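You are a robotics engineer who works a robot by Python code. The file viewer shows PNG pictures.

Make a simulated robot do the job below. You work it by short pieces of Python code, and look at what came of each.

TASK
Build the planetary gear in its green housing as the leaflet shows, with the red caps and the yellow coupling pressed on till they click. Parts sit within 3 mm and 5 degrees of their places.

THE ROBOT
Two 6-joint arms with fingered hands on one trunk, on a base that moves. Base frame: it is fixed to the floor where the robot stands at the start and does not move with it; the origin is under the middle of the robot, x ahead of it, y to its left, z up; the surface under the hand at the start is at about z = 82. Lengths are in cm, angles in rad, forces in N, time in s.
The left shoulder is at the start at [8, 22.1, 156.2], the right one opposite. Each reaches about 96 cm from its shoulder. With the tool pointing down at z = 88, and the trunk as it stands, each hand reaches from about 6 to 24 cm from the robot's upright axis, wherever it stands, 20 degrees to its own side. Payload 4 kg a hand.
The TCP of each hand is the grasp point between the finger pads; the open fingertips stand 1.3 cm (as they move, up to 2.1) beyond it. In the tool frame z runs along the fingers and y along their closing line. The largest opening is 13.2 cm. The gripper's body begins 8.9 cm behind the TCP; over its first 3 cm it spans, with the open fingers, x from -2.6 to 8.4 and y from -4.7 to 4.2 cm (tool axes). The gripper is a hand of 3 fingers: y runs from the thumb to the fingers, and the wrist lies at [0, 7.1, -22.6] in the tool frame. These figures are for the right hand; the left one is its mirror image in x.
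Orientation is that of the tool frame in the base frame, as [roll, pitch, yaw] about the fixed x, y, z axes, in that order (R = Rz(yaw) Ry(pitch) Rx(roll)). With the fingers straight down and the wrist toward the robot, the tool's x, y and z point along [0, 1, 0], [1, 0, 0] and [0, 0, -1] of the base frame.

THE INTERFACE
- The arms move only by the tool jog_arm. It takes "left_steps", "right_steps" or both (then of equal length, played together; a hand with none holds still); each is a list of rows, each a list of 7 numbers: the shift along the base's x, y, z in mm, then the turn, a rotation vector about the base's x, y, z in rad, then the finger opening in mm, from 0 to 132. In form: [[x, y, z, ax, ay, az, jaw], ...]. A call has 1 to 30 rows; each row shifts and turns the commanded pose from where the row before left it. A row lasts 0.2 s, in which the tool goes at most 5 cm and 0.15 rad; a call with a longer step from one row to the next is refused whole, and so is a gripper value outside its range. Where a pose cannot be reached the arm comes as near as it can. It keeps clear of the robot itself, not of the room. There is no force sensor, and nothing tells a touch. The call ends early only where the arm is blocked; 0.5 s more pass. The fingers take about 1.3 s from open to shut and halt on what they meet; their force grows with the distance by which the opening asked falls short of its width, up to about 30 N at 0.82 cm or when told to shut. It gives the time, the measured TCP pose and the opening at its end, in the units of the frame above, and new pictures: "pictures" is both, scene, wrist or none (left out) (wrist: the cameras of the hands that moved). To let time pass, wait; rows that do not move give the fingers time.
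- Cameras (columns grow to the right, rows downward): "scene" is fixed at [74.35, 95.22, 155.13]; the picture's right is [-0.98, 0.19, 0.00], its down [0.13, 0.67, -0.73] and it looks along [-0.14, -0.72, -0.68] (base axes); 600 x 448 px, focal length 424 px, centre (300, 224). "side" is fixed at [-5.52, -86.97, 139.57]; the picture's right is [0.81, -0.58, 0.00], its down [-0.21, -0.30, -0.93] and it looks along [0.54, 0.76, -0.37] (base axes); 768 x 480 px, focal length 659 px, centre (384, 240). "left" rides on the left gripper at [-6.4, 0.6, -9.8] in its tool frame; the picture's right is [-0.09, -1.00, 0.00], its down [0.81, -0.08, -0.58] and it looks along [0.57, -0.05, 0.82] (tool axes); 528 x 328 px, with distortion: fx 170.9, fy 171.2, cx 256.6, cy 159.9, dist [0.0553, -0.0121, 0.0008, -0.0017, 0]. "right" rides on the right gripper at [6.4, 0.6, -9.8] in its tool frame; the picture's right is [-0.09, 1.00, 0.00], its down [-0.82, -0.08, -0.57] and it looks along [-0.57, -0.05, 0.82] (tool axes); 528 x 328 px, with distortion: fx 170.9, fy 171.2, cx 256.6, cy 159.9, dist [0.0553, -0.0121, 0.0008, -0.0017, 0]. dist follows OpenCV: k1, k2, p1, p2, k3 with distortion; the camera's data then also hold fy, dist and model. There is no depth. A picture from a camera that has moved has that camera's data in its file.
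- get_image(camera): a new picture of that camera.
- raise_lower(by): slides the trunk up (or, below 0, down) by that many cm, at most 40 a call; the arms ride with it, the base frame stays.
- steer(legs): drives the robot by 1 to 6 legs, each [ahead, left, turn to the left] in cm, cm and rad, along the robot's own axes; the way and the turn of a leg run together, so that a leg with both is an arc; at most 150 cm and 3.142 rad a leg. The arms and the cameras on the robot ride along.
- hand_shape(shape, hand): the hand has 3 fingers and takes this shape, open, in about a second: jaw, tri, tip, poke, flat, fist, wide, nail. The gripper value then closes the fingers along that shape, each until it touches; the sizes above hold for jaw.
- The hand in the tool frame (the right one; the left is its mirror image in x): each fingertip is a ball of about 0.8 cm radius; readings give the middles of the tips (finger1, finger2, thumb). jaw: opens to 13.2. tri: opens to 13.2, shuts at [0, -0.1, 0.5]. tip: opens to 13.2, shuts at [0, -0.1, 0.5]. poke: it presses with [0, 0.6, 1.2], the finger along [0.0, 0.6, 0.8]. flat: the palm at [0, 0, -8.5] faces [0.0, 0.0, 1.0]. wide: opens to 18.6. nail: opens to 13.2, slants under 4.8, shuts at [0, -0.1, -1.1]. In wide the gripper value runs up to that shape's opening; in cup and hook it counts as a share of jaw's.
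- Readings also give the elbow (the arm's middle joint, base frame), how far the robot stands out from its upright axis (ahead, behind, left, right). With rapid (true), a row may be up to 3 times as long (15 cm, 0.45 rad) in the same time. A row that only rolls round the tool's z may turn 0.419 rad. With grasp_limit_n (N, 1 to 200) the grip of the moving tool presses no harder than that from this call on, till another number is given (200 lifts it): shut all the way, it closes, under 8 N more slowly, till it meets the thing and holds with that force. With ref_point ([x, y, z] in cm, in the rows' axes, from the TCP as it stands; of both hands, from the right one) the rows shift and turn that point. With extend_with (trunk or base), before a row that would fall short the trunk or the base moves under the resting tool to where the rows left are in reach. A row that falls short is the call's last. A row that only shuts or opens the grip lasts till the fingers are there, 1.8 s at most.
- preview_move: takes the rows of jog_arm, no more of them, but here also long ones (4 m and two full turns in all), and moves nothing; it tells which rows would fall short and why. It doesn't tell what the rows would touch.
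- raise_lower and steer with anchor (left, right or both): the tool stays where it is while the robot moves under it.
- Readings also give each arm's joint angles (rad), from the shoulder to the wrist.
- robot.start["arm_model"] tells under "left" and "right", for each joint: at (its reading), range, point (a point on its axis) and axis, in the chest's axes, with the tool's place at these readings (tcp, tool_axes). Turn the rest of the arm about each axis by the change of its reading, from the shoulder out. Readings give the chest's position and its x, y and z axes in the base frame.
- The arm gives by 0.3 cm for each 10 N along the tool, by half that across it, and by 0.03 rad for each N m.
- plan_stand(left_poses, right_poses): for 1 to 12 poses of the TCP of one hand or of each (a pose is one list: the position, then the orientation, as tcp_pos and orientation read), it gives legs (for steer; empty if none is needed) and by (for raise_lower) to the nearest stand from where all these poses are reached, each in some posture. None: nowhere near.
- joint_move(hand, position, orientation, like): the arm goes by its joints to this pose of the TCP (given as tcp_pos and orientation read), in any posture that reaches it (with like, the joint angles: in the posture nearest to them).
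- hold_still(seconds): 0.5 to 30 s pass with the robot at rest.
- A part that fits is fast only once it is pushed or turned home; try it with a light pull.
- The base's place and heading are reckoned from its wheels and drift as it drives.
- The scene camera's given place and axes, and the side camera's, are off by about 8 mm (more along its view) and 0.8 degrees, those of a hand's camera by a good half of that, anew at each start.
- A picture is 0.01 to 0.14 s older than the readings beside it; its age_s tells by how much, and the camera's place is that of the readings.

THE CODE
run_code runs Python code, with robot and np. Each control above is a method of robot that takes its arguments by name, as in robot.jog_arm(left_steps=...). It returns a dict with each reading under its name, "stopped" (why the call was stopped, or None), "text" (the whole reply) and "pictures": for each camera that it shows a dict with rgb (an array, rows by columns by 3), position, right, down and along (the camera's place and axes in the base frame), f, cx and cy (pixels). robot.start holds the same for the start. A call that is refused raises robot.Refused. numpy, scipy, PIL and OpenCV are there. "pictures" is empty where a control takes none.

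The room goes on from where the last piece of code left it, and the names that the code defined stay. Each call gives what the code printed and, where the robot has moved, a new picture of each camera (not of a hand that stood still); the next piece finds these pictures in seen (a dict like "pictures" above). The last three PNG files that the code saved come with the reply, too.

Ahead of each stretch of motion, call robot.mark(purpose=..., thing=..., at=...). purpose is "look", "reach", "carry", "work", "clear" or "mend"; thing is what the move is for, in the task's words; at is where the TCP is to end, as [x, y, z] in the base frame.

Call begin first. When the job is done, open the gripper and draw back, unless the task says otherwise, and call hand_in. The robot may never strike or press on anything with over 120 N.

Request:
begin()

```text
The code runs in /workdir/runs/start0.
time: 0.0
left_tcp_pos: [46.55, 61.29, 98.4]
left_orientation: [-3.14, 0.002, 1.571]
left_width: 13.18
left_shape: jaw
left_fingertips: [[-1.2, 7.42, 0.4], [1.12, 7.41, 0.51], [-0.02, -7.56, 0.42]]
left_joint angles: [0.714, 0.667, 0.0, 0.785, -0.473, -1.97, -0.784]
left_elbow: [27.58, 39.43, 128.79]
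right_tcp_pos: [63.48, -24.55, 98.57]
right_orientation: [-3.141, 0.001, 1.572]
right_width: 13.18
right_shape: jaw
right_fingertips: [[1.14, 7.36, 0.53], [-1.23, 7.44, 0.47], [-0.03, -7.45, 0.38]]
right_joint angles: [0.044, 0.817, 0.0, 0.51, -0.031, -2.023, -0.047]
right_elbow: [37.73, -23.31, 133.24]
trunk travel left (down, up): [-81.4, 2.6]
robot x, y, heading: [-0.08, 0.15, 0.003]
stands out: [76.2, 29.0, 66.9, 29.4]
chest position: [0.59, 0.19, 156.14]
chest axes: [[1.0, 0.0, -0.0033], [0.0, 1.0, -0.001], [0.0033, 0.001, 1.0]]
at 0 s; pictures: scene, right, left, side
```

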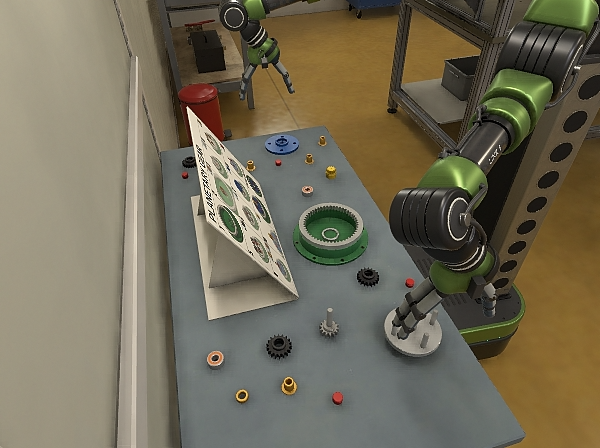

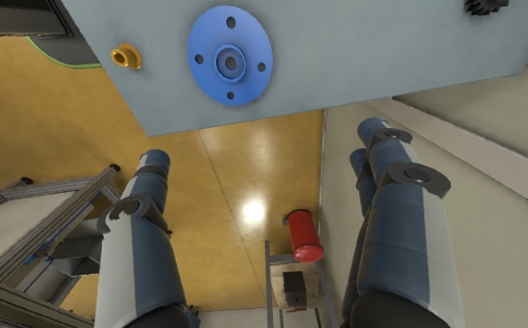

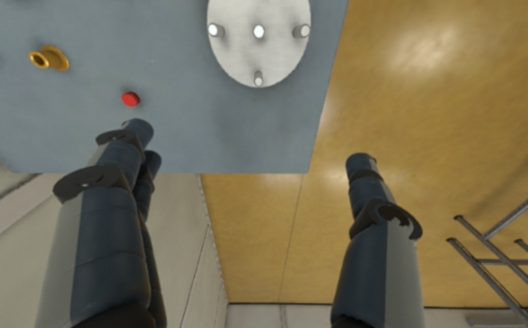

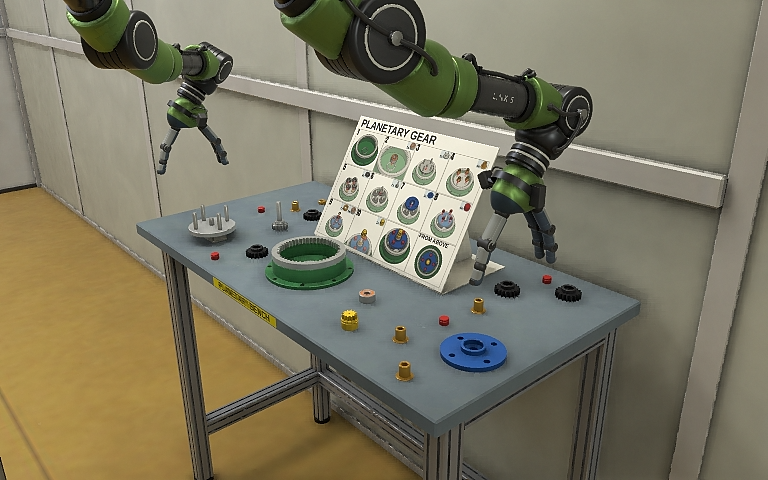

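```python
from PIL import Image
import cv2, os, json
print(robot.start.keys())
P=robot.start['pictures']
for k,v in P.items():
    print(k,{a:(b if a!='rgb' else b.shape) for a,b in v.items()})
def crop(pic,box,s,name):
    im=Image.fromarray(pic['rgb'] if isinstance(pic,dict) else pic).crop(box)
    im=im.resize((int(im.width*s),int(im.height*s)),Image.LANCZOS); im.save(name); return im
crop(P['side'],(305,105,515,305),5,'a.png')
crop(P['scene'],(170,90,470,430),3.5,'b.png')
print(robot.start['arm_model'])
print(os.listdir('.'))
```

```text
dict_keys(['stopped', 'text', 'time', 'left_tcp_pos', 'left_orientation', 'left_width', 'left_shape', 'left_fingertips', 'left_joint angles', 'left_elbow', 'right_tcp_pos', 'right_orientation', 'right_width', 'right_shape', 'right_fingertips', 'right_joint angles', 'right_elbow', 'trunk travel left (down, up)', 'robot x, y, heading', 'stands out', 'chest position', 'chest axes', 'pictures', 'arm_model'])
scene {'position': array([ 74.35,  95.22, 155.13]), 'right': array([-0.9813,  0.1923,  0.    ]), 'down': array([ 0.1309,  0.6679, -0.7327]), 'along': array([-0.1409, -0.719 , -0.6806]), 'f': 424.0, 'cx': 300.0, 'cy': 224.0, 'age_s': 0.082, 'rgb': (448, 600, 3)}
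right {'position': array([ 63.99, -18.16, 108.44]), 'right': array([ 9.957e-01, -9.270e-02, -5.000e-04]), 'down': array([-0.0754, -0.8138,  0.5763]), 'along': array([-0.0539, -0.5738, -0.8173]), 'f': 170.9, 'cx': 256.6, 'cy': 159.9, 'fy': 171.2, 'dist': array([ 0.0553, -0.0121,  0.0008, -0.0017,  0.    ]), 'model': 'radial', 'age_s': 0.039, 'rgb': (328, 528, 3)}
left {'position': array([ 46.86,  54.99, 108.16]), 'right': array([-9.957e-01, -9.250e-02,  5.000e-04]), 'down': array([-0.0754,  0.8154,  0.574 ]), 'along': array([-0.0534,  0.5715, -0.8189]), 'f': 170.9, 'cx': 256.6, 'cy': 159.9, 'fy': 171.2, 'dist': array([ 0.0553, -0.0121,  0.0008, -0.0017,  0.    ]), 'model': 'radial', 'age_s': 0.022, 'rgb': (328, 528, 3)}
side {'position': array([ -5.52, -86.97, 139.57]), 'right': array([ 0.8115, -0.5844,  0.    ]), 'down': array([-0.2138, -0.2969, -0.9306]), 'along': array([ 0.5438,  0.7552, -0.3659]), 'f': 659.4, 'cx': 384.0, 'cy': 240.0, 'age_s': 0.074, 'rgb': (480, 768, 3)}
{'left': {'at': [0.71471, 0.66637, 0.0, 0.78487, -0.47333, -1.97048, -0.78435], 'range': [[-1.8675, 1.8675], [-1.15192, 2.16421], [0.0, 0.0], [0.03491, 2.56563], [-2.86234, 2.86234], [-2.00713, 2.00713], [-3.00197, 3.00197]], 'point': [[7.44, 21.91, 10.42], [7.48, 21.92, 0.06], [12.76, 26.49, -8.76], [27.33, 39.1, -26.99], [35.21, 45.93, -32.03], [52.66, 61.06, -34.73], [48.19, 61.07, -40.11]], 'axis': [[-0.0033, -0.001, 1.0], [0.6554, -0.7553, 0.0014], [0.0, 0.0, 0.0], [0.6554, -0.7553, 0.0014], [-0.7503, -0.6508, 0.1161], [0.5437, -0.7074, -0.4516], [0.6384, -0.0007, 0.7697]], 'slides': [False, False, False, False, False, False, False], 'tcp': [45.72, 61.08, -57.33], 'tool_axes': [[-0.0001, 1.0, 0.0009], [1.0, 0.0001, 0.0057], [0.0057, 0.0009, -1.0]]}, 'right': {'at': [0.04294, 0.81734, 0.0, 0.51051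, -0.03054, -2.02336, -0.04625], 'range': [[-1.8675, 1.8675], [-1.15192, 2.16421], [0.0, 0.0], [0.03491, 2.56563], [-2.86234, 2.86234], [-2.00713, 2.00713], [-3.00197, 3.00197]], 'point': [[7.44, -22.25, 10.38], [7.48, -22.24, 0.02], [15.7, -22.59, -7.65], [37.47, -23.5, -22.77], [47.19, -23.91, -29.06], [69.77, -24.88, -34.58], [65.29, -24.87, -39.97]], 'axis': [[0.0033, 0.001, -1.0], [-0.0429, -0.9991, -0.0012], [0.0, 0.0, 0.0], [-0.0429, -0.9991, -0.0012], [0.9705, -0.0414, -0.2374], [-0.0356, -0.999, 0.0286], [-0.6388, 0.0008, -0.7694]], 'slides': [False, False, False, False, False, False, False], 'tcp': [62.81, -24.85, -57.18], 'tool_axes': [[0.0, 1.0, 0.001], [1.0, 0.0, 0.0053], [0.0053, 0.001, -1.0]]}}
['now.json', '.link', '.new', 'a.png', '.mark', '.shown', 'printed.txt', 'pics', 'b.png']
at 0 s; pictures: a.png, b.png
```

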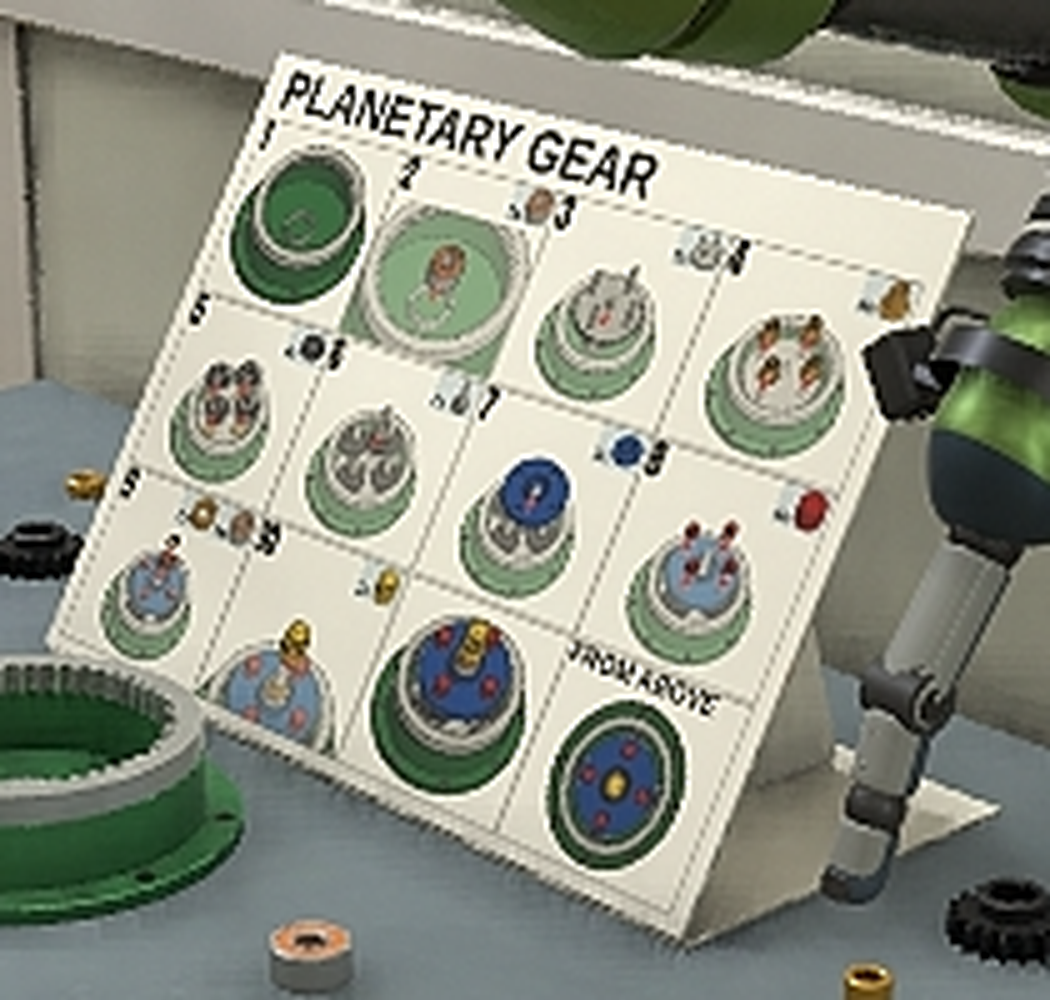

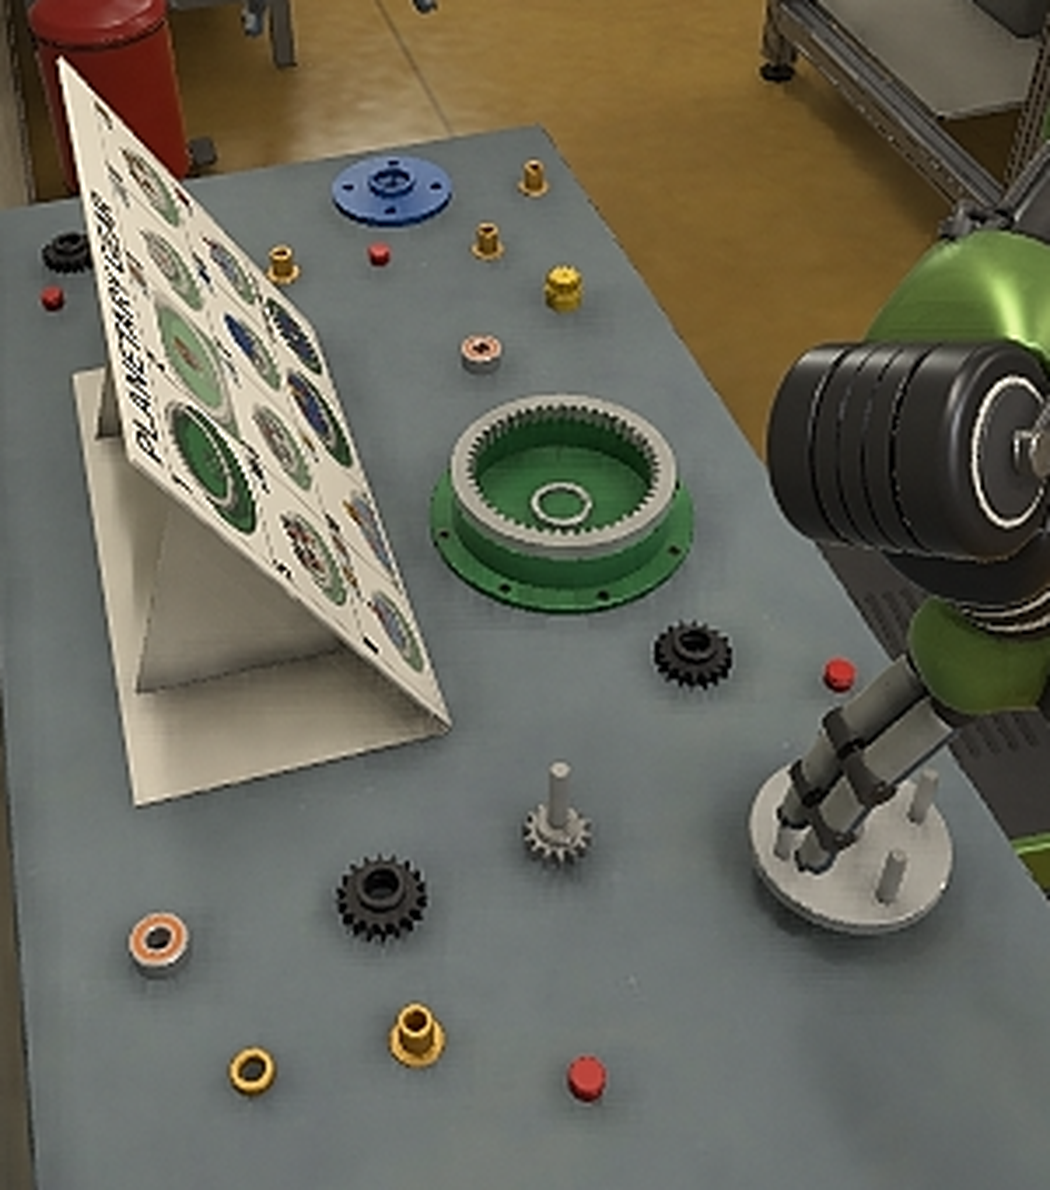

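```python
import time,datetime
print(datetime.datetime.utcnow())
r=robot.get_image(camera='side'); print(r.keys(), r['text'])
def avg(cam,n=8):
    A=[]
    for i in range(n):
        p=robot.get_image(camera=cam)['pictures'][cam]; A.append(p['rgb'].astype(np.float32))
    q=dict(p); q['rgb']=np.clip(np.mean(A,0),0,255).astype(np.uint8); q['std']=np.std(A,0).mean(); return q
t=time.time()
S0={c:avg(c) for c in ['side','scene','left','right']}
print(time.time()-t,[S0[c]['std'] for c in S0])
src=np.float32([[305+281/5,105+53/5],[305+972/5,105+213/5],[305+686/5,105+946/5],[305+47/5,105+640/5]])-0.5
H=cv2.getPerspectiveTransform(src,np.float32([[0,0],[1400,0],[1400,1130],[0,1130]]))
im=cv2.warpPerspective(S0['side']['rgb'],H,(1400,1130),flags=cv2.INTER_LANCZOS4)
Image.fromarray(im).save('a.png')
crop(S0['side'],(170,180,380,310),6,'b.png')
crop(S0['side'],(320,250,620,400),4.5,'c.png')
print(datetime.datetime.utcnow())
```

```text
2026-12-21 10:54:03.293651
dict_keys(['stopped', 'text', 'taken', 'pictures']) taken
8.389232635498047 [np.float32(0.71963155), np.float32(0.6894136), np.float32(4.2171597), np.float32(4.452543)]
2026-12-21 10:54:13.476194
at 0 s; pictures: a.png, b.png, c.png
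```

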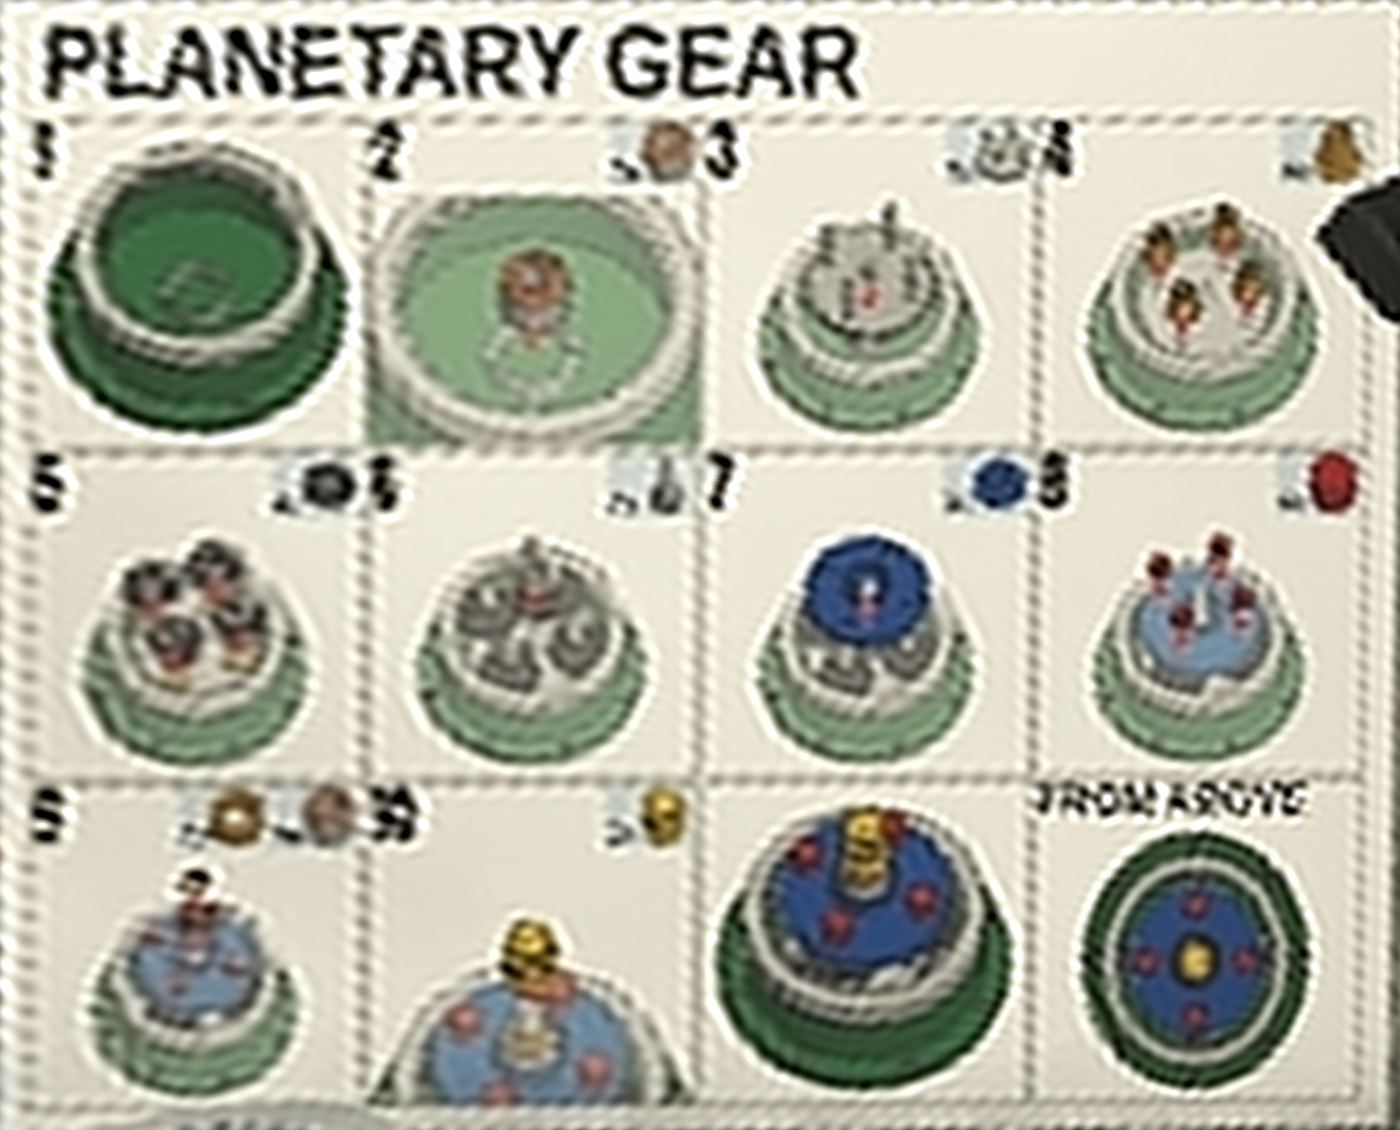

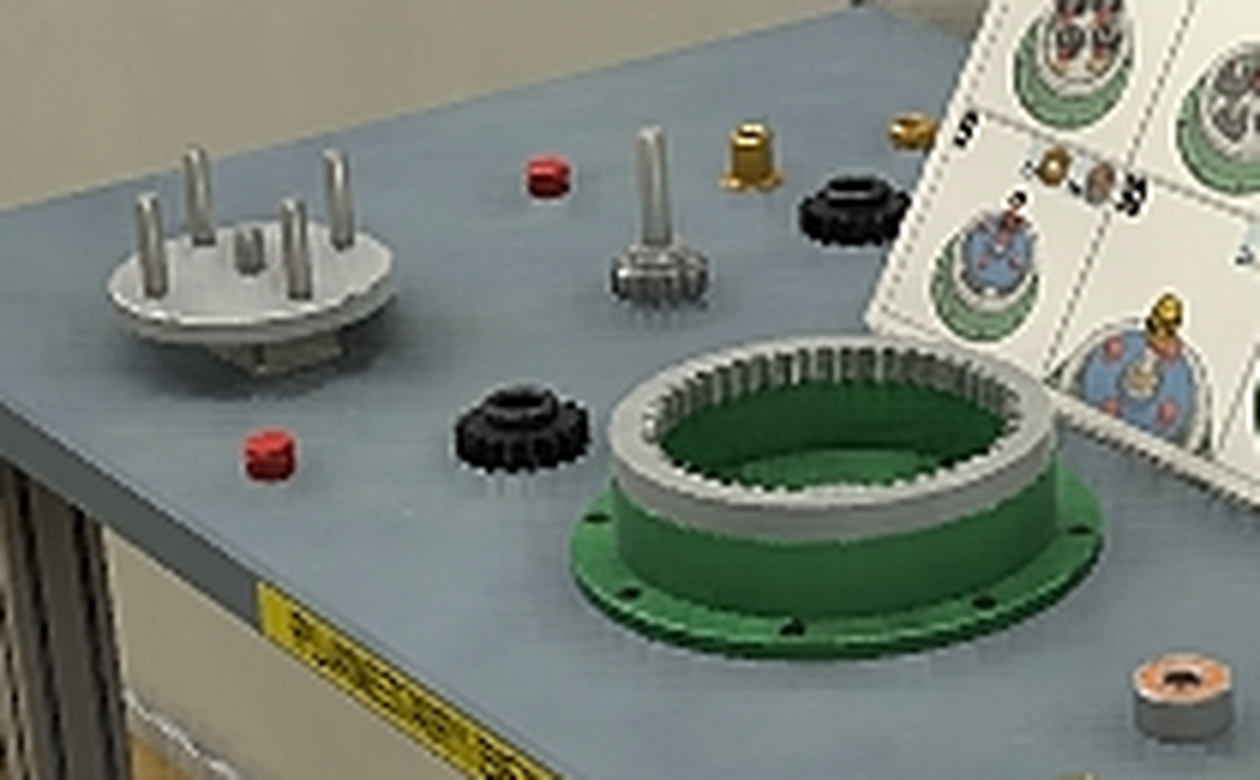

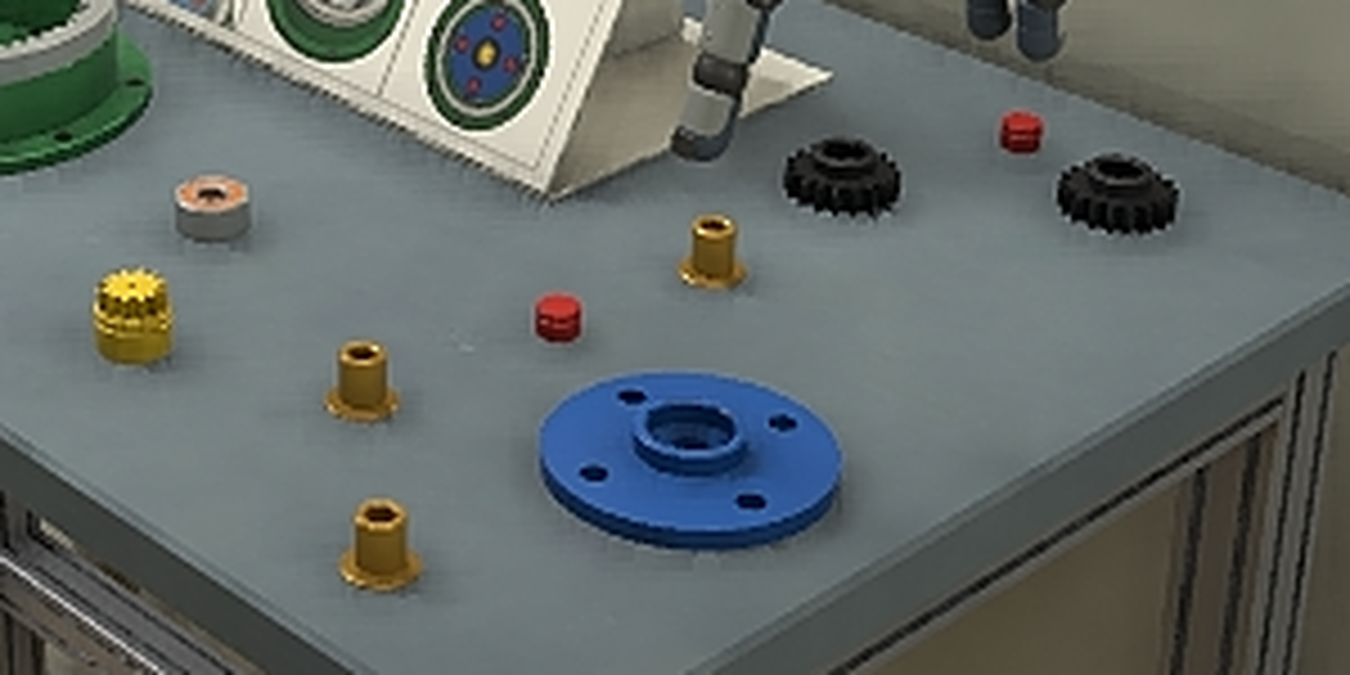

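```python
lib=r'''
import numpy as np, cv2, pickle
from PIL import Image, ImageDraw
from scipy.spatial.transform import Rotation as Ro
from scipy.optimize import least_squares
def camR(p): return np.array([p['right'],p['down'],p['along']],float).T
def Kof(p):
    return np.array([[p['f'],0,p['cx']],[0,p.get('fy',p['f']),p['cy']],[0,0,1.]]), np.array(p.get('dist',np.zeros(5)),float)
def proj(p,X):
    X=np.atleast_2d(np.array(X,float)); c=(X-np.array(p['position']))@camR(p)
    x=c[:,0]/c[:,2]; y=c[:,1]/c[:,2]
    K,d=Kof(p); r2=x*x+y*y; k=1+d[0]*r2+d[1]*r2*r2+d[4]*r2**3
    xd=x*k+2*d[2]*x*y+d[3]*(r2+2*x*x); yd=y*k+d[2]*(r2+2*y*y)+2*d[3]*x*y
    return np.c_[K[0,0]*xd+K[0,2],K[1,1]*yd+K[1,2]]
def ray(p,uv):
    uv=np.atleast_2d(np.array(uv,float)); K,d=Kof(p)
    n=cv2.undistortPointsIter(uv.reshape(-1,1,2),K,d,None,None,(3,50,1e-10)).reshape(-1,2)
    v=np.c_[n,np.ones(len(n))]@camR(p).T
    return v/np.linalg.norm(v,axis=1)[:,None]
def onz(p,uv,z):
    v=ray(p,uv); o=np.array(p['position']); return o+v*((z-o[2])/v[:,2])[:,None]
def tri(obs):
    A=np.zeros((3,3)); b=np.zeros(3)
    for p,uv in obs:
        v=ray(p,uv)[0]; M=np.eye(3)-np.outer(v,v); A+=M; b+=M@np.array(p['position'])
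    X=np.linalg.solve(A,b); return X,[np.round(proj(p,X)[0]-uv,1) for p,uv in obs]
def gridcrop(pic,box,s,name=None,step=10,pts=None,gamma=1.0):
    a=pic['rgb'] if isinstance(pic,dict) else pic
    if gamma!=1: a=(255*(a/255.)**gamma).astype(np.uint8)
    im=Image.fromarray(a).crop(box); im=im.resize((int(im.width*s),int(im.height*s)),Image.BICUBIC)
    d=ImageDraw.Draw(im)
    if step:
        for x in range((box[0]//step+1)*step,box[2],step):
            X=(x+.5-box[0])*s; d.line([X,0,X,8],fill=(255,255,0)); d.text((X+2,8),str(x),fill=(255,255,0))
        for y in range((box[1]//step+1)*step,box[3],step):
            Y=(y+.5-box[1])*s; d.line([0,Y,8,Y],fill=(255,255,0)); d.text((9,Y-5),str(y),fill=(255,255,0))
    if pts is not None:
        for u,v in pts:
            X=(u+.5-box[0])*s; Y=(v+.5-box[1])*s; d.ellipse([X-1,Y-1,X+1,Y+1],fill=(255,0,255))
    if name: im.save(name)
    return im
def montage(ims,name,cols=3):
    w=max(i.width for i in ims); h=max(i.height for i in ims); rows=(len(ims)+cols-1)//cols
    M=Image.new('RGB',(w*min(cols,len(ims)),h*rows))
    for k,i in enumerate(ims): M.paste(i,((k%cols)*w,(k//cols)*h))
    M.save(name)
def circ(c,r,n=48,ax=None):
    t=np.linspace(0,2*np.pi,n,endpoint=False)
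    P=np.c_[r*np.cos(t),r*np.sin(t),0*t]
    if ax is not None: P=P@ax.T
    return P+np.array(c)
'''
open('lib.py','w').write(lib); exec(lib)
np.set_printoptions(precision=3,suppress=True,linewidth=170)
sc,sd=S0['scene'],S0['side']
pairs={'hous_top':((330.5,224.5),(308.5,249.5)),'bear1':((307,189),(366.5,293)),'coup':((330.5,168.5),(349,313)),
'bushA':((322,136.5),(404,363.5)),'bushB':((309,154.5),(400,328)),'bushC':((250,161.5),(478,299.5)),'capA':((278,161.5),(443.5,317.5)),
'blue':((281.5,140.5),(473,345.5)),'capB':((184.5,174.5),(546.5,277)),'plB':((189,158),(569,287)),'plC':((367.5,272),(256.5,246)),'capC':((409.5,281.5),(214.5,253.5)),
'suntop':((329.5,309.5),(278,201.5)),'plD':((278.5,341.5),(312,211)),'bushD':((288,380.5),(294.5,201.5)),'capD':((337.3,396.5),(260.8,207))}
for k,(a,b) in pairs.items():
    X,e=tri([(sc,a),(sd,b)]); print(k,X,e)
for k,uv in dict(bear2=(215,357.5),spacer=(241.5,395)).items(): print(k,onz(sc,uv,83.3))
print('plA',onz(sd,(507,283.5),84))
print('leaflet',[onz(sc,uv,82)[0] for uv in [(298,297),(208,319),(191,197)]],onz(sd,(442,294),82),tri([(sc,(206,222)),(sd,(361,115.5))]),tri([(sc,(187,106)),(sd,(499,147))]))
print('table',onz(sc,(325,126),82),onz(sd,(137,224),82),onz(sd,(437,424),82),onz(sd,(639,301),82))
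gridcrop(S0['left'],(0,0,340,180),4,'a.png',20); gridcrop(S0['right'],(90,0,528,180),3.2,'b.png',20)
```

```text
hous_top [54.429 24.89  87.735] [array([-4.8, -1.4]), array([-5.6,  1.2])]
bear1 [56.187  6.378 84.44 ] [array([-4.3, -1.7]), array([-6.3,  2.2])]
coup [48.108 -0.046 85.51 ] [array([-4.1, -1.4]), array([-6.9,  2. ])]
bushA [ 46.318 -18.1    85.032] [array([-3.8, -1.7]), array([-8. ,  3.1])]
bushB [52.41  -9.028 85.053] [array([-4. , -1.8]), array([-7.3,  2.9])]
bushC [69.937 -9.273 85.038] [array([-4.1, -2.8]), array([-6.8,  4.1])]
capA [61.809 -9.134 83.947] [array([-4.3, -2.4]), array([-7.4,  3.7])]
blue [ 58.976 -19.751  84.353] [array([-3.9, -2.4]), array([-7.8,  4.2])]
capB [88.98  -8.675 83.854] [array([-4.7, -3.9]), array([-6.7,  5.3])]
plB [ 87.462 -15.502  84.751] [array([-4.3, -3.7]), array([-6.7,  5.5])]
plC [49.403 38.826 85.332] [array([-4.4, -0.7]), array([-4.4,  0.3])]
capC [41.129 42.5   84.443] [array([-4.5, -0.3]), array([-4.5, -0.2])]
suntop [60.854 50.128 90.33 ] [array([-4.8, -1.2]), array([-3.8,  0.6])]
plD [70.862 51.765 85.348] [array([-4.9, -1.6]), array([-3.8,  1. ])]
bushD [70.426 59.957 85.835] [array([-5. , -1.5]), array([-3.4,  0.7])]
capD [62.664 63.955 84.872] [array([-5.1, -1.2]), array([-3.5,  0.3])]
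bear2 [[81.999 52.084 83.3  ]]
spacer [[77.83  60.179 83.3  ]]
plA [[83.054 -5.479 84.   ]]
leaflet [array([64.04 , 40.386, 82.   ]), array([83.124, 42.32 , 82.   ]), array([86.236,  1.669, 82.   ])] [[72.307  1.51  82.   ]] (array([ 80.239,  42.762, 109.494]), [array([-5. , -3.2]), array([-3.4,  2.2])]) (array([ 83.395,   0.58 , 109.163]), [array([-4.1, -4.6]), array([-4.8,  5.3])])
table [[ 41.591 -28.087  82.   ]] [[35.565 77.582 82.   ]] [[ 45.037 -29.418  82.   ]] [[101.196 -23.063  82.   ]]
at 0 s; pictures: a.png, b.png
```

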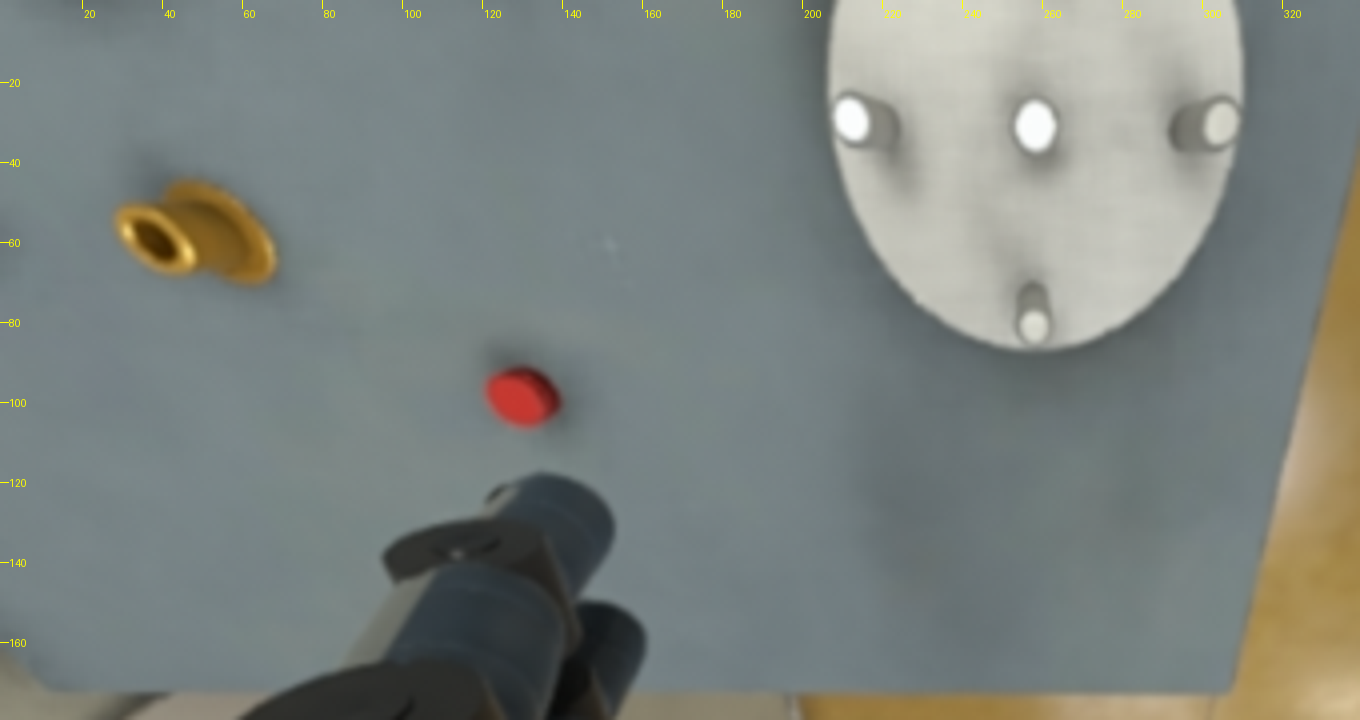

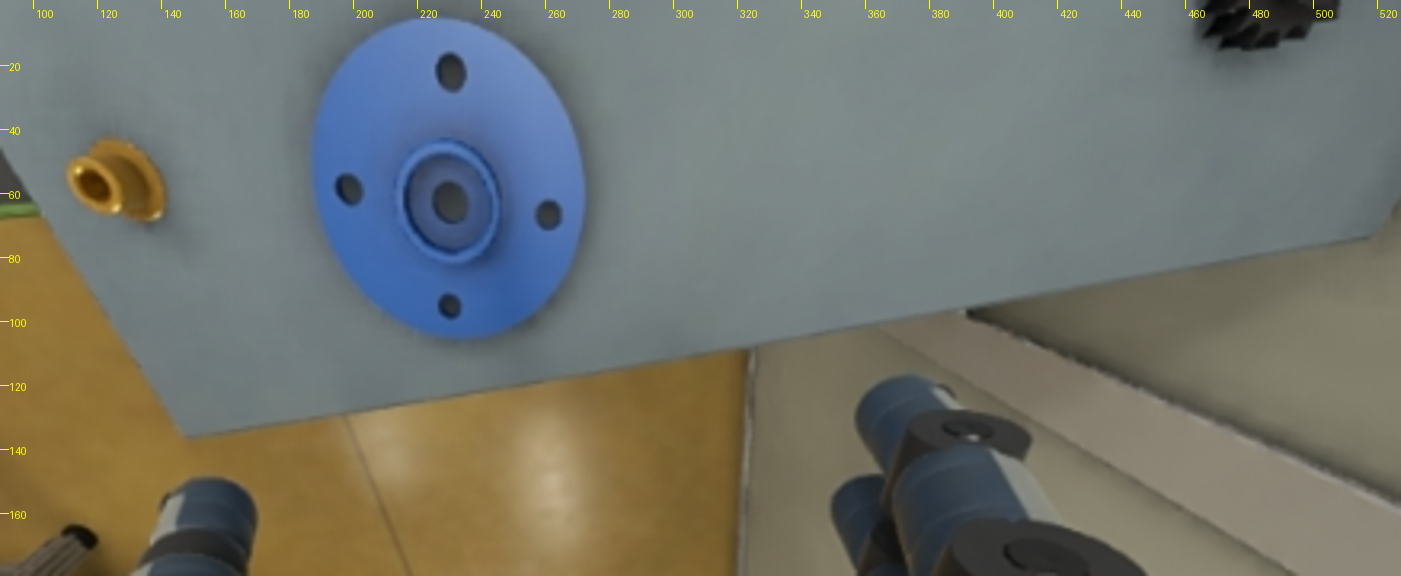

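```python
lib2=r'''
AM=robot.start['arm_model']
def rodr(a,t):
    x,y,z=a; K=np.array([[0,-z,y],[z,0,-x],[-y,x,0]]); return np.eye(3)+np.sin(t)*K+(1-np.cos(t))*K@K
def fk(h,q,full=False):
    m=AM[h]; R=np.eye(3); p=np.zeros(3); pts=[]; axs=[]
    for i in range(7):
        a=np.array(m['axis'][i]); c=np.array(m['point'][i])
        pts.append(R@c+p); axs.append(R@a)
        if i==2: continue
        Ri=rodr(a/np.linalg.norm(a),q[i]-m['at'][i]); p=p+R@(c-Ri@c); R=R@Ri
    P=R@np.array(m['tcp'])+p; T=R@np.array(m['tool_axes']).T
    return (P,T,np.array(pts),np.array(axs)) if full else (P,T)
IDX=[0,1,3,4,5,6]
def ik(h,P,T,q0,it=60):
    q=np.array(q0,float).copy(); rg=np.array(AM[h]['range'])
    for k in range(it):
        p,t,pts,axs=fk(h,q,True)
        e=np.r_[P-p,20*Ro.from_matrix(T@t.T).as_rotvec()]
        if np.linalg.norm(e)<0.01: break
        J=np.array([np.r_[np.cross(axs[i],p-pts[i]),20*axs[i]] for i in IDX]).T
        dq=J.T@np.linalg.solve(J@J.T+0.5*np.eye(6),e); dq*=min(1,0.3/np.abs(dq).max())
        q[IDX]+=dq; q=np.clip(q,rg[:,0],rg[:,1])
    return q,np.linalg.norm(e)
def Rdown(psi):
    # tool straight down; psi = turn about base z from the start orientation
    return Ro.from_euler('z',psi).as_matrix()@np.array([[0,1,0],[1,0,0],[0,0,-1.]])
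def margin(h,q):
    rg=np.array(AM[h]['range']); return np.minimum(q-rg[:,0],rg[:,1]-q)[IDX]
'''
open('lib2.py','w').write(lib2); exec(lib2)
for h in ['left','right']:
    q=robot.start[h+'_joint angles']; print(fk(h,q)[0], np.array(robot.start['chest axes']).T@fk(h,q)[0]+robot.start['chest position'],np.array(robot.start['chest axes'])@fk(h,q)[0]+robot.start['chest position'], robot.start[h+'_tcp_pos'])
# workspace of left hand (chest frame), tool down
for cz in [145,135,125]:
  for psi in [0,-45,45,-90,90,135,-135]:
    out=[]
    for y in [22]:
      ok=[]
      for x in range(20,95,3):
        q0=[0,0.5,0,1.2,0,-1.5,0]
        q=q0
        for s in np.linspace(0,1,5):
            q,e=ik('left',np.array([x,y,85-cz]),Rdown(np.radians(psi*s)),q,30)
        if e<0.05: ok.append(x)
    print(cz,psi,ok[:1],ok[-1:],len(ok))
```

```text
[ 45.791  61.084 -57.296] [46.191 61.217 98.632] [46.57  61.331 99.056] [46.55, 61.29, 98.4]
[ 62.778 -24.911 -57.214] [ 63.179 -24.778  98.744] [ 63.557 -24.664  99.108] [63.48, -24.55, 98.57]
145 0 [62] [62] 1
145 -45 [59] [62] 2
145 45 [59] [62] 2
145 -90 [20] [62] 15
145 90 [20] [62] 15
145 135 [20] [62] 15
145 -135 [20] [62] 15
135 0 [] [] 0
135 -45 [68] [68] 1
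135 45 [68] [68] 1
135 -90 [44] [71] 10
135 90 [44] [71] 10
135 135 [20] [71] 17
135 -135 [20] [71] 17
125 0 [] [] 0
125 -45 [] [] 0
125 45 [] [] 0
125 -90 [65] [77] 4
125 90 [65] [77] 4
125 135 [35] [77] 14
125 -135 [35] [77] 14
at 0 s; pictures: none, as the robot has not moved
```

```python
gridcrop(sd,(150,110,300,260),6,'a.png',10); gridcrop(sd,(460,220,600,310),8,'b.png',10); gridcrop(sc,(225,60,345,200),7,'c.png',10)
def adj(p,d):
    q=dict(p); R=Ro.from_rotvec(d[3:]).as_matrix()@camR(p); q['position']=np.array(p['position'])+d[:3]; q['right'],q['down'],q['along']=R.T; return q
st=robot.start
def Rt(o): return Ro.from_euler('xyz',o).as_matrix()
for h in ['left','right']:
    tips=np.array(st[h+'_fingertips'])@Rt(st[h+'_orientation']).T+st[h+'_tcp_pos']
    print(h,tips,proj(sc,tips),proj(sd,tips),proj(S0[h],tips))
```

```text
left [[53.97  60.091 97.991]
 [53.959 62.41  97.876]
 [38.989 61.268 97.992]] [[383.789 323.551]
 [388.782 336.544]
 [474.925 314.407]] [[227.421 166.474]
 [223.558 164.91 ]
 [163.959 175.372]] [[134.278 124.108]
 [146.112 154.431]
 [358.539 158.197]]
right [[ 70.838 -23.402  98.034]
 [ 70.921 -25.772  98.097]
 [ 56.03  -24.589  98.194]] [[234.126  95.234]
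 [233.184  91.485]
 [283.164  88.619]] [[540.245 261.748]
 [552.228 266.143]
 [476.947 287.009]] [[370.909 124.717]
 [362.771 155.907]
 [154.329 158.939]]
at 0 s; pictures: a.png, b.png, c.png
```

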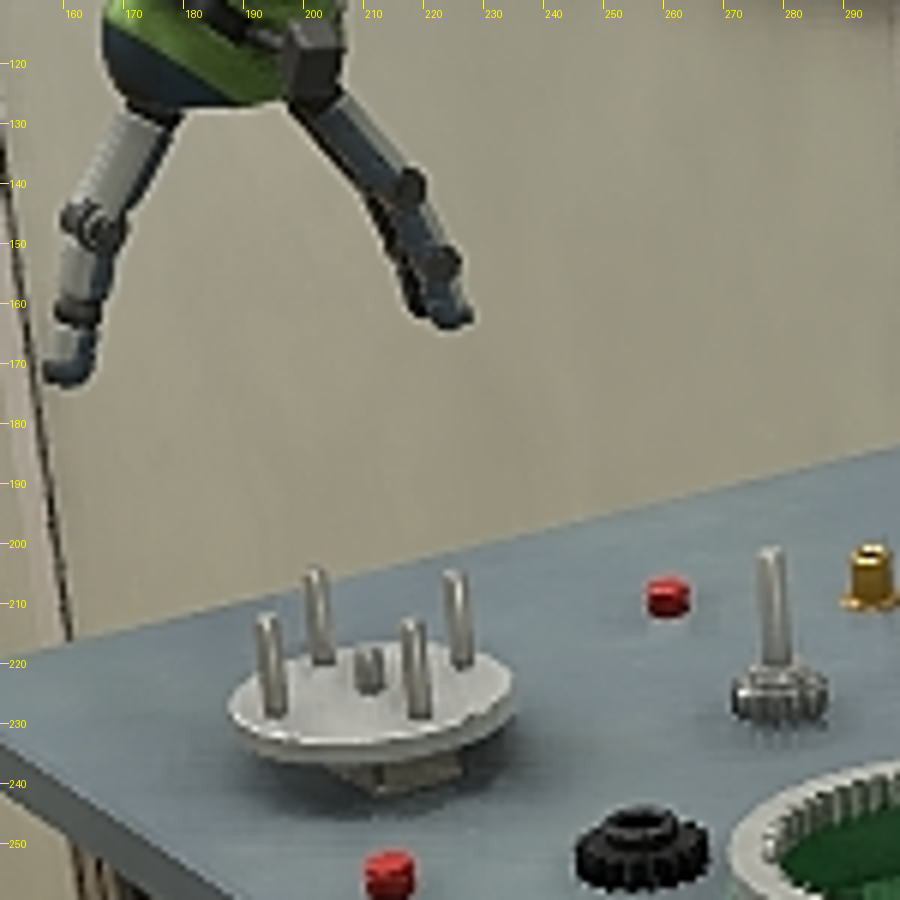

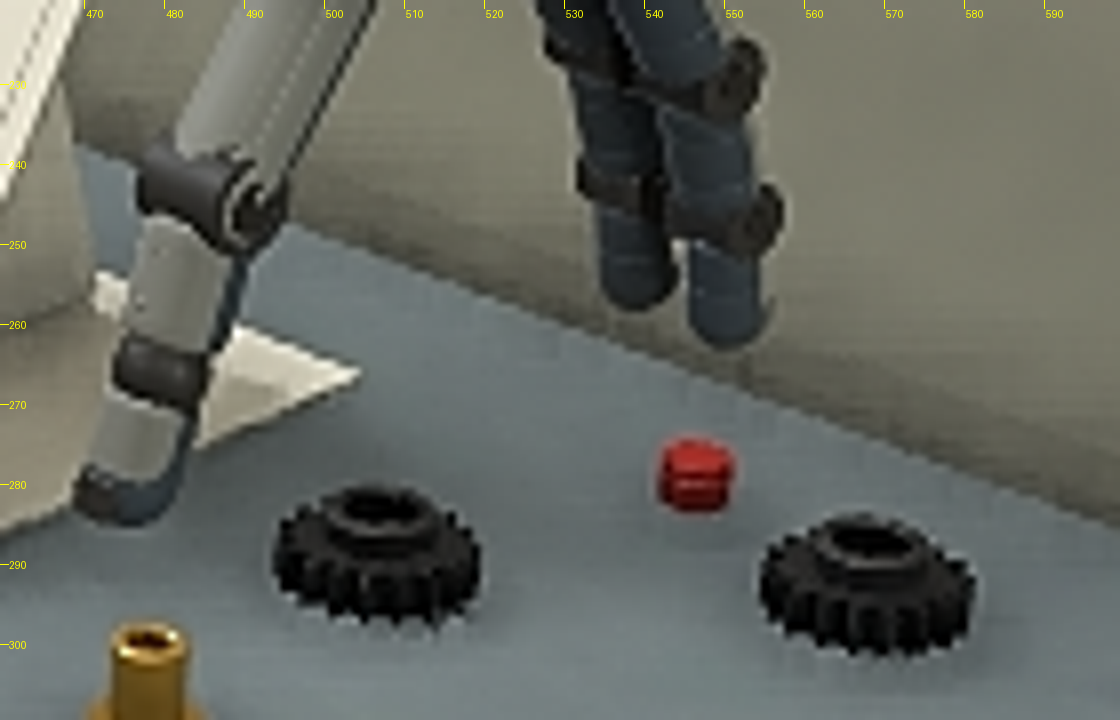

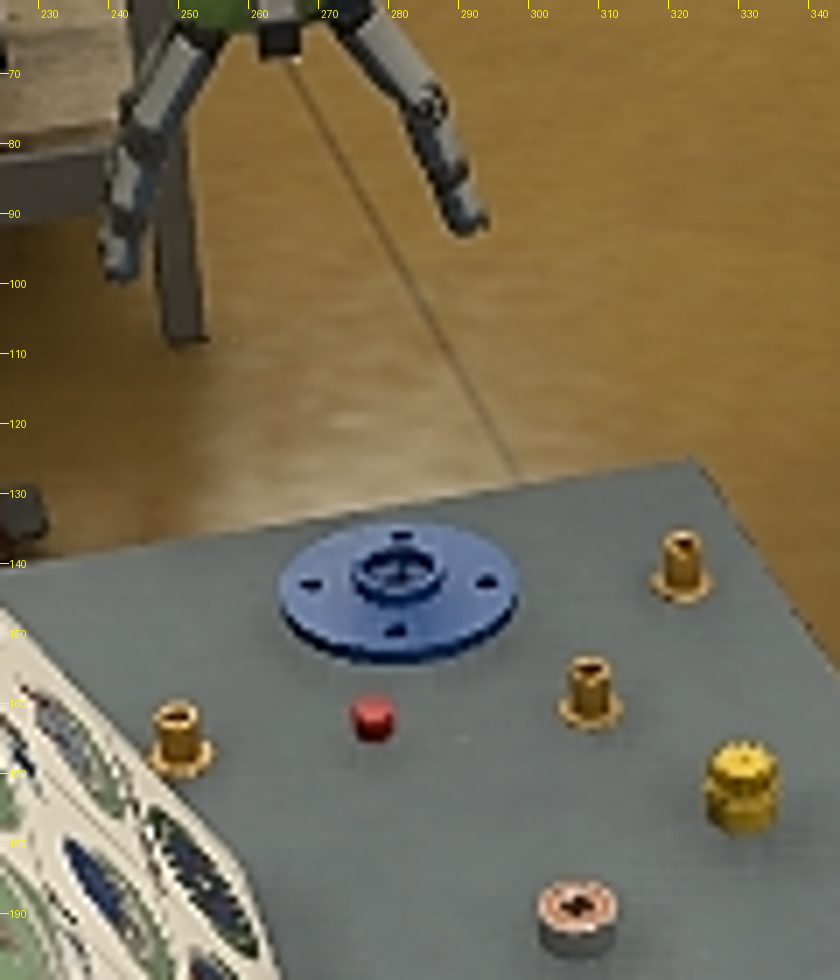

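```python
obs=[]
for k,(a,b) in pairs.items(): obs+= [(k,'scene',a),(k,'side',b)]
obs=[o for o in obs if o[0] not in('blue',)]
obs+=[('bh1','scene',(281.8,136.3)),('bh2','scene',(294,142.6)),('bh3','scene',(281,149.6)),('bh4','scene',(269,143)),
('bh1','side',(320+751/4.5-.5,250+501/4.5-.5)),('bh2','side',(320+594/4.5-.5,250+472/4.5-.5)),('bh3','side',(320+631/4.5-.5,250+397/4.5-.5)),('bh4','side',(320+783/4.5-.5,250+423/4.5-.5)),
('bh1','right',(230,94.8)),('bh2','right',(198.5,58.3)),('bh3','right',(230.3,22)),('bh4','right',(261,66.3)),('bushA','right',(119,57.3)),
('bushD','left',(37.8,58.8)),('capD','left',(129.3,99)),('tc','scene',(323.5,125.3)),('tc','right',(148,136)),('tc','side',(437,424)),
('pin1','left',(211.7,29)),('pin2','left',(257.7,81)),('pin3','left',(304.3,29.7)),('pin1','side',(225.2,205)),('pin2','side',(202,204.3)),('pin3','side',(193.8,212.3)),('pin4','side',(218.2,213)),
('pin2','scene',(170+897/3.5-.5,90+856/3.5-.5)),('pin3','scene',(170+929/3.5-.5,90+777/3.5-.5)),('tc2','left',(307,172.3)),('tc2','side',(137,224)),
('lt1','scene',(206,222)),('lt1','side',(361,115.5)),('lt2','scene',(187,106)),('lt2','side',(499,147))]
known={}
tl=np.array(st['left_fingertips'])@Rt(st['left_orientation']).T+st['left_tcp_pos']; tr=np.array(st['right_fingertips'])@Rt(st['right_orientation']).T+st['right_tcp_pos']
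kn=[(tl[0],'side',(223.8,160.6)),(tl[2],'side',(160.5,170.3)),(tr[0],'side',(539,253.6)),(tr[1],'side',(550,258.3)),(tr[2],'side',(475,279.8)),(tr[2],'scene',(290.8,90.4)),(tr[0],'scene',(241.8,97))]
names=sorted(set(o[0] for o in obs)); names=[n for n in names if sum(o[0]==n for o in obs)>1]
X0=np.array([tri([(S0[c],uv) for n2,c,uv in obs if n2==n])[0] for n in names])
cams=['scene','side','left','right']
def res(v):
    C={c:adj(S0[c],v[6*i:6*i+6]) for i,c in enumerate(cams)}; X=v[24:].reshape(-1,3); r=[]
    for n,c,uv in obs:
        if n in names: r+=list((proj(C[c],X[names.index(n)])[0]-uv)/0.6)
    for x,c,uv in kn: r+=list((proj(C[c],x)[0]-uv)/0.8)
    for i,c in enumerate(cams):
        s=1 if i<2 else .55
        r+=list(v[6*i:6*i+3]/(0.7*s))+list(v[6*i+3:6*i+6]/(0.012*s))
    r.append((X[names.index('tc')][2]-X[names.index('tc2')][2])/0.1)
    return np.array(r)
sol=least_squares(res,np.r_[np.zeros(24),X0.ravel()],loss='soft_l1'); print(sol.cost, sol.x[:24].reshape(4,6))
C0={c:adj(S0[c],sol.x[6*i:6*i+6]) for i,c in enumerate(cams)}; camfix={c:sol.x[6*i:6*i+6] for i,c in enumerate(cams)}
PT=dict(zip(names,sol.x[24:].reshape(-1,3)))
for n in names: print(n,PT[n])
print(np.abs(res(sol.x)).max())
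for k,uv in dict(bear2=(215,357.5),spacer=(241.5,395)).items(): print(k,onz(C0['scene'],uv,83.5))
print('plA',onz(C0['side'],(507,283.),84))
print('leaflet',[onz(C0['scene'],uv,82)[0] for uv in [(298,297),(208,319),(191,197)]],onz(C0['side'],(442,294),82),onz(C0['side'],(504.5,266.3),82))
```

```text
7.924612352605589 [[ 0.74   0.137 -0.211 -0.009 -0.019  0.004]
 [ 0.181  0.151  0.089 -0.005  0.013 -0.006]
 [ 0.022 -0.405 -0.198 -0.004 -0.005 -0.004]
 [-0.026  0.068  0.119  0.001  0.     0.006]]
bear1 [57.327  5.439 83.58 ]
bh1 [ 59.583 -24.329  82.965]
bh2 [ 56.422 -19.666  82.992]
bh3 [ 61.068 -16.52   82.932]
bh4 [ 64.261 -21.184  82.912]
bushA [ 47.522 -18.876  84.315]
bushB [53.565 -9.882 84.33 ]
bushC [ 71.258 -10.109  84.287]
bushD [71.701 59.164 84.326]
capA [63.081 -9.994 83.209]
capB [90.531 -9.537 83.067]
capC [42.123 41.545 83.259]
capD [63.818 63.129 83.278]
coup [49.202 -0.968 84.732]
hous_top [55.511 23.879 86.716]
lt1 [ 81.457  41.751 108.367]
lt2 [ 84.729  -0.108 108.542]
pin1 [50.847 54.334 89.067]
pin2 [46.532 57.958 89.191]
pin3 [42.891 53.665 89.128]
plB [ 88.995 -16.329  84.01 ]
plC [50.439 37.842 84.159]
plD [72.134 50.87  83.937]
suntop [61.947 49.185 89.004]
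tc [ 44.274 -30.34   81.715]
tc2 [35.309 74.756 81.718]
1.5565594077292417
bear2 [[84.26  51.552 83.5  ]]
spacer [[80.043 59.719 83.5  ]]
plA [[80.874 -8.042 84.   ]]
leaflet [array([66.346, 39.778, 82.   ]), array([85.491, 41.539, 82.   ]), array([88.855,  0.115, 82.   ])] [[70.469 -1.095 82.   ]] [[89.404  0.772 82.   ]]
at 0 s; pictures: none, as the robot has not moved
```

```python
parts=dict(bear1=(57.3,5.4),carrier=(46.9,54.0),blue=(60.33,-20.4),bushA=(47.5,-18.9),bushB=(53.6,-9.9),bushC=(71.3,-10.1),bushD=(71.7,59.2),plA=(80.9,-8.0),plB=(89,-16.3),plC=(50.4,37.8),plD=(72.1,50.9),
 capA=(63.1,-10),capB=(90.5,-9.5),capC=(42.1,41.5),capD=(63.8,63.1),sun=(61.9,49.2),bear2=(84.3,51.6),spacer=(80,59.7),coup=(49.2,-1.0),H=(55.5,23.9))
def feas(h,xyz,base,cz,psis):
    bx,by,th=base; Rb=Ro.from_euler('z',th).as_matrix()
    P=Rb.T@(np.array(xyz)-[bx,by,cz])-[0.65,0,0]
    out=[]
    sh=np.array(AM[h]['point'][1]); az=np.arctan2(P[1]-sh[1],P[0]-sh[0])
    for psi in psis:
        rel=(np.radians(psi)-th-az+np.pi)%(2*np.pi)-np.pi
        q0=[az*(1 if h=='left' else -1),0.9,0,0.9,np.sin(rel)*0.7*SG5[h],-1.3,rel*SG7[h]]
        q,e=ik(h,P,Rb.T@Rdown(np.radians(psi)),q0,40)
        out.append(e<0.05 and margin(h,q).min()>0.06)
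    return out
for h in ['left','right']:
    sh=np.array(AM[h]['point'][1]); q=[0,0.5,0,1.2,0,-1.5,0]
    for s in np.linspace(0,1,8): q,e=ik(h,sh+[45,0,-58],Rdown(np.radians(120*s)),q,50)
    print(h,q,e)
SG5={};SG7={}
for h in ['left','right']:
    sh=np.array(AM[h]['point'][1]); q=[0,0.5,0,1.2,0,-1.5,0]
    for s in np.linspace(0,1,8): q,e=ik(h,sh+[45,0,-58],Rdown(np.radians(120*s)),q,50)
    SG5[h]=np.sign(q[4]); SG7[h]=np.sign(q[6])
psis=np.arange(-180,180,15)
print(' '*22+''.join('|' if p%90==0 else ' ' for p in psis))
for base,cz in [((15,10,0.0),138),((20,10,0.0),142)]:
    print(base,cz)
    for h,ns in [('right',['bear1','bushA','coup','blue','bushC','plA','plB','capB','H']),('left',['carrier','capC','plC','sun','plD','bear2','spacer','H'])]:
        for n in ns:
            for z in ([83] if n!='H' else [84,98]):
                print('%6s %8s %4d  '%(h,n,z),''.join('#' if o else '.' for o in feas(h,(*parts[n],z),base,cz,psis)))
```

```text
left [ 0.146  0.097  0.     1.625  0.646 -1.454  1.961] 0.008429962713173145
right [-0.146  0.097  0.     1.625 -0.646 -1.454 -1.961] 0.0084278792495949
                      |     |     |     |     
(15, 10, 0.0) 138
 right    bear1   83   ##.######...........####
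 right    bushA   83   ######...........######.
 right     coup   83   ##.#####............####
 right     blue   83   ######...........######.
 right    bushC   83   .#######..........######
 right      plA   83   .##########...##########
 right      plB   83   .####..............#####
 right     capB   83   .####...............####
 right        H   84   ###.#######..........###
 right        H   98   ###..####..............#
  left  carrier   83   ###.######...........###
  left     capC   83   ##.#####............####
  left      plC   83   #.#####............#####
  left      sun   83   ##.######..........#####
  left      plD   83   #..######.........######
  left    bear2   83   #.######............####
  left   spacer   83   ##.######...........####
  left        H   84   ######...........######.
  left        H   98   ####................###.
(20, 10, 0.0) 142
 right    bear1   83   ##.######...........####
 right    bushA   83   ######...........######.
 right     coup   83   ##.######...........####
 right     blue   83   ######...........######.
 right    bushC   83   .#######.........#######
 right      plA   83   .########.......########
 right      plB   83   .######...........######
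 right     capB   83   .#####.............#####
 right        H   84   ###..######..........###
 right        H   98   ###..####..............#
  left  carrier   83   ###.#######..........###
  left     capC   83   ##.######...........####
  left      plC   83   #.######...........#####
  left      sun   83   ##.######..........#####
  left      plD   83   ##.#######........######
  left    bear2   83   #.#######.........######
  left   spacer   83   ##.#######.........#####
  left        H   84   ######...........######.
  left        H   98   ####...............####.
at 0 s; pictures: none, as the robot has not moved
```

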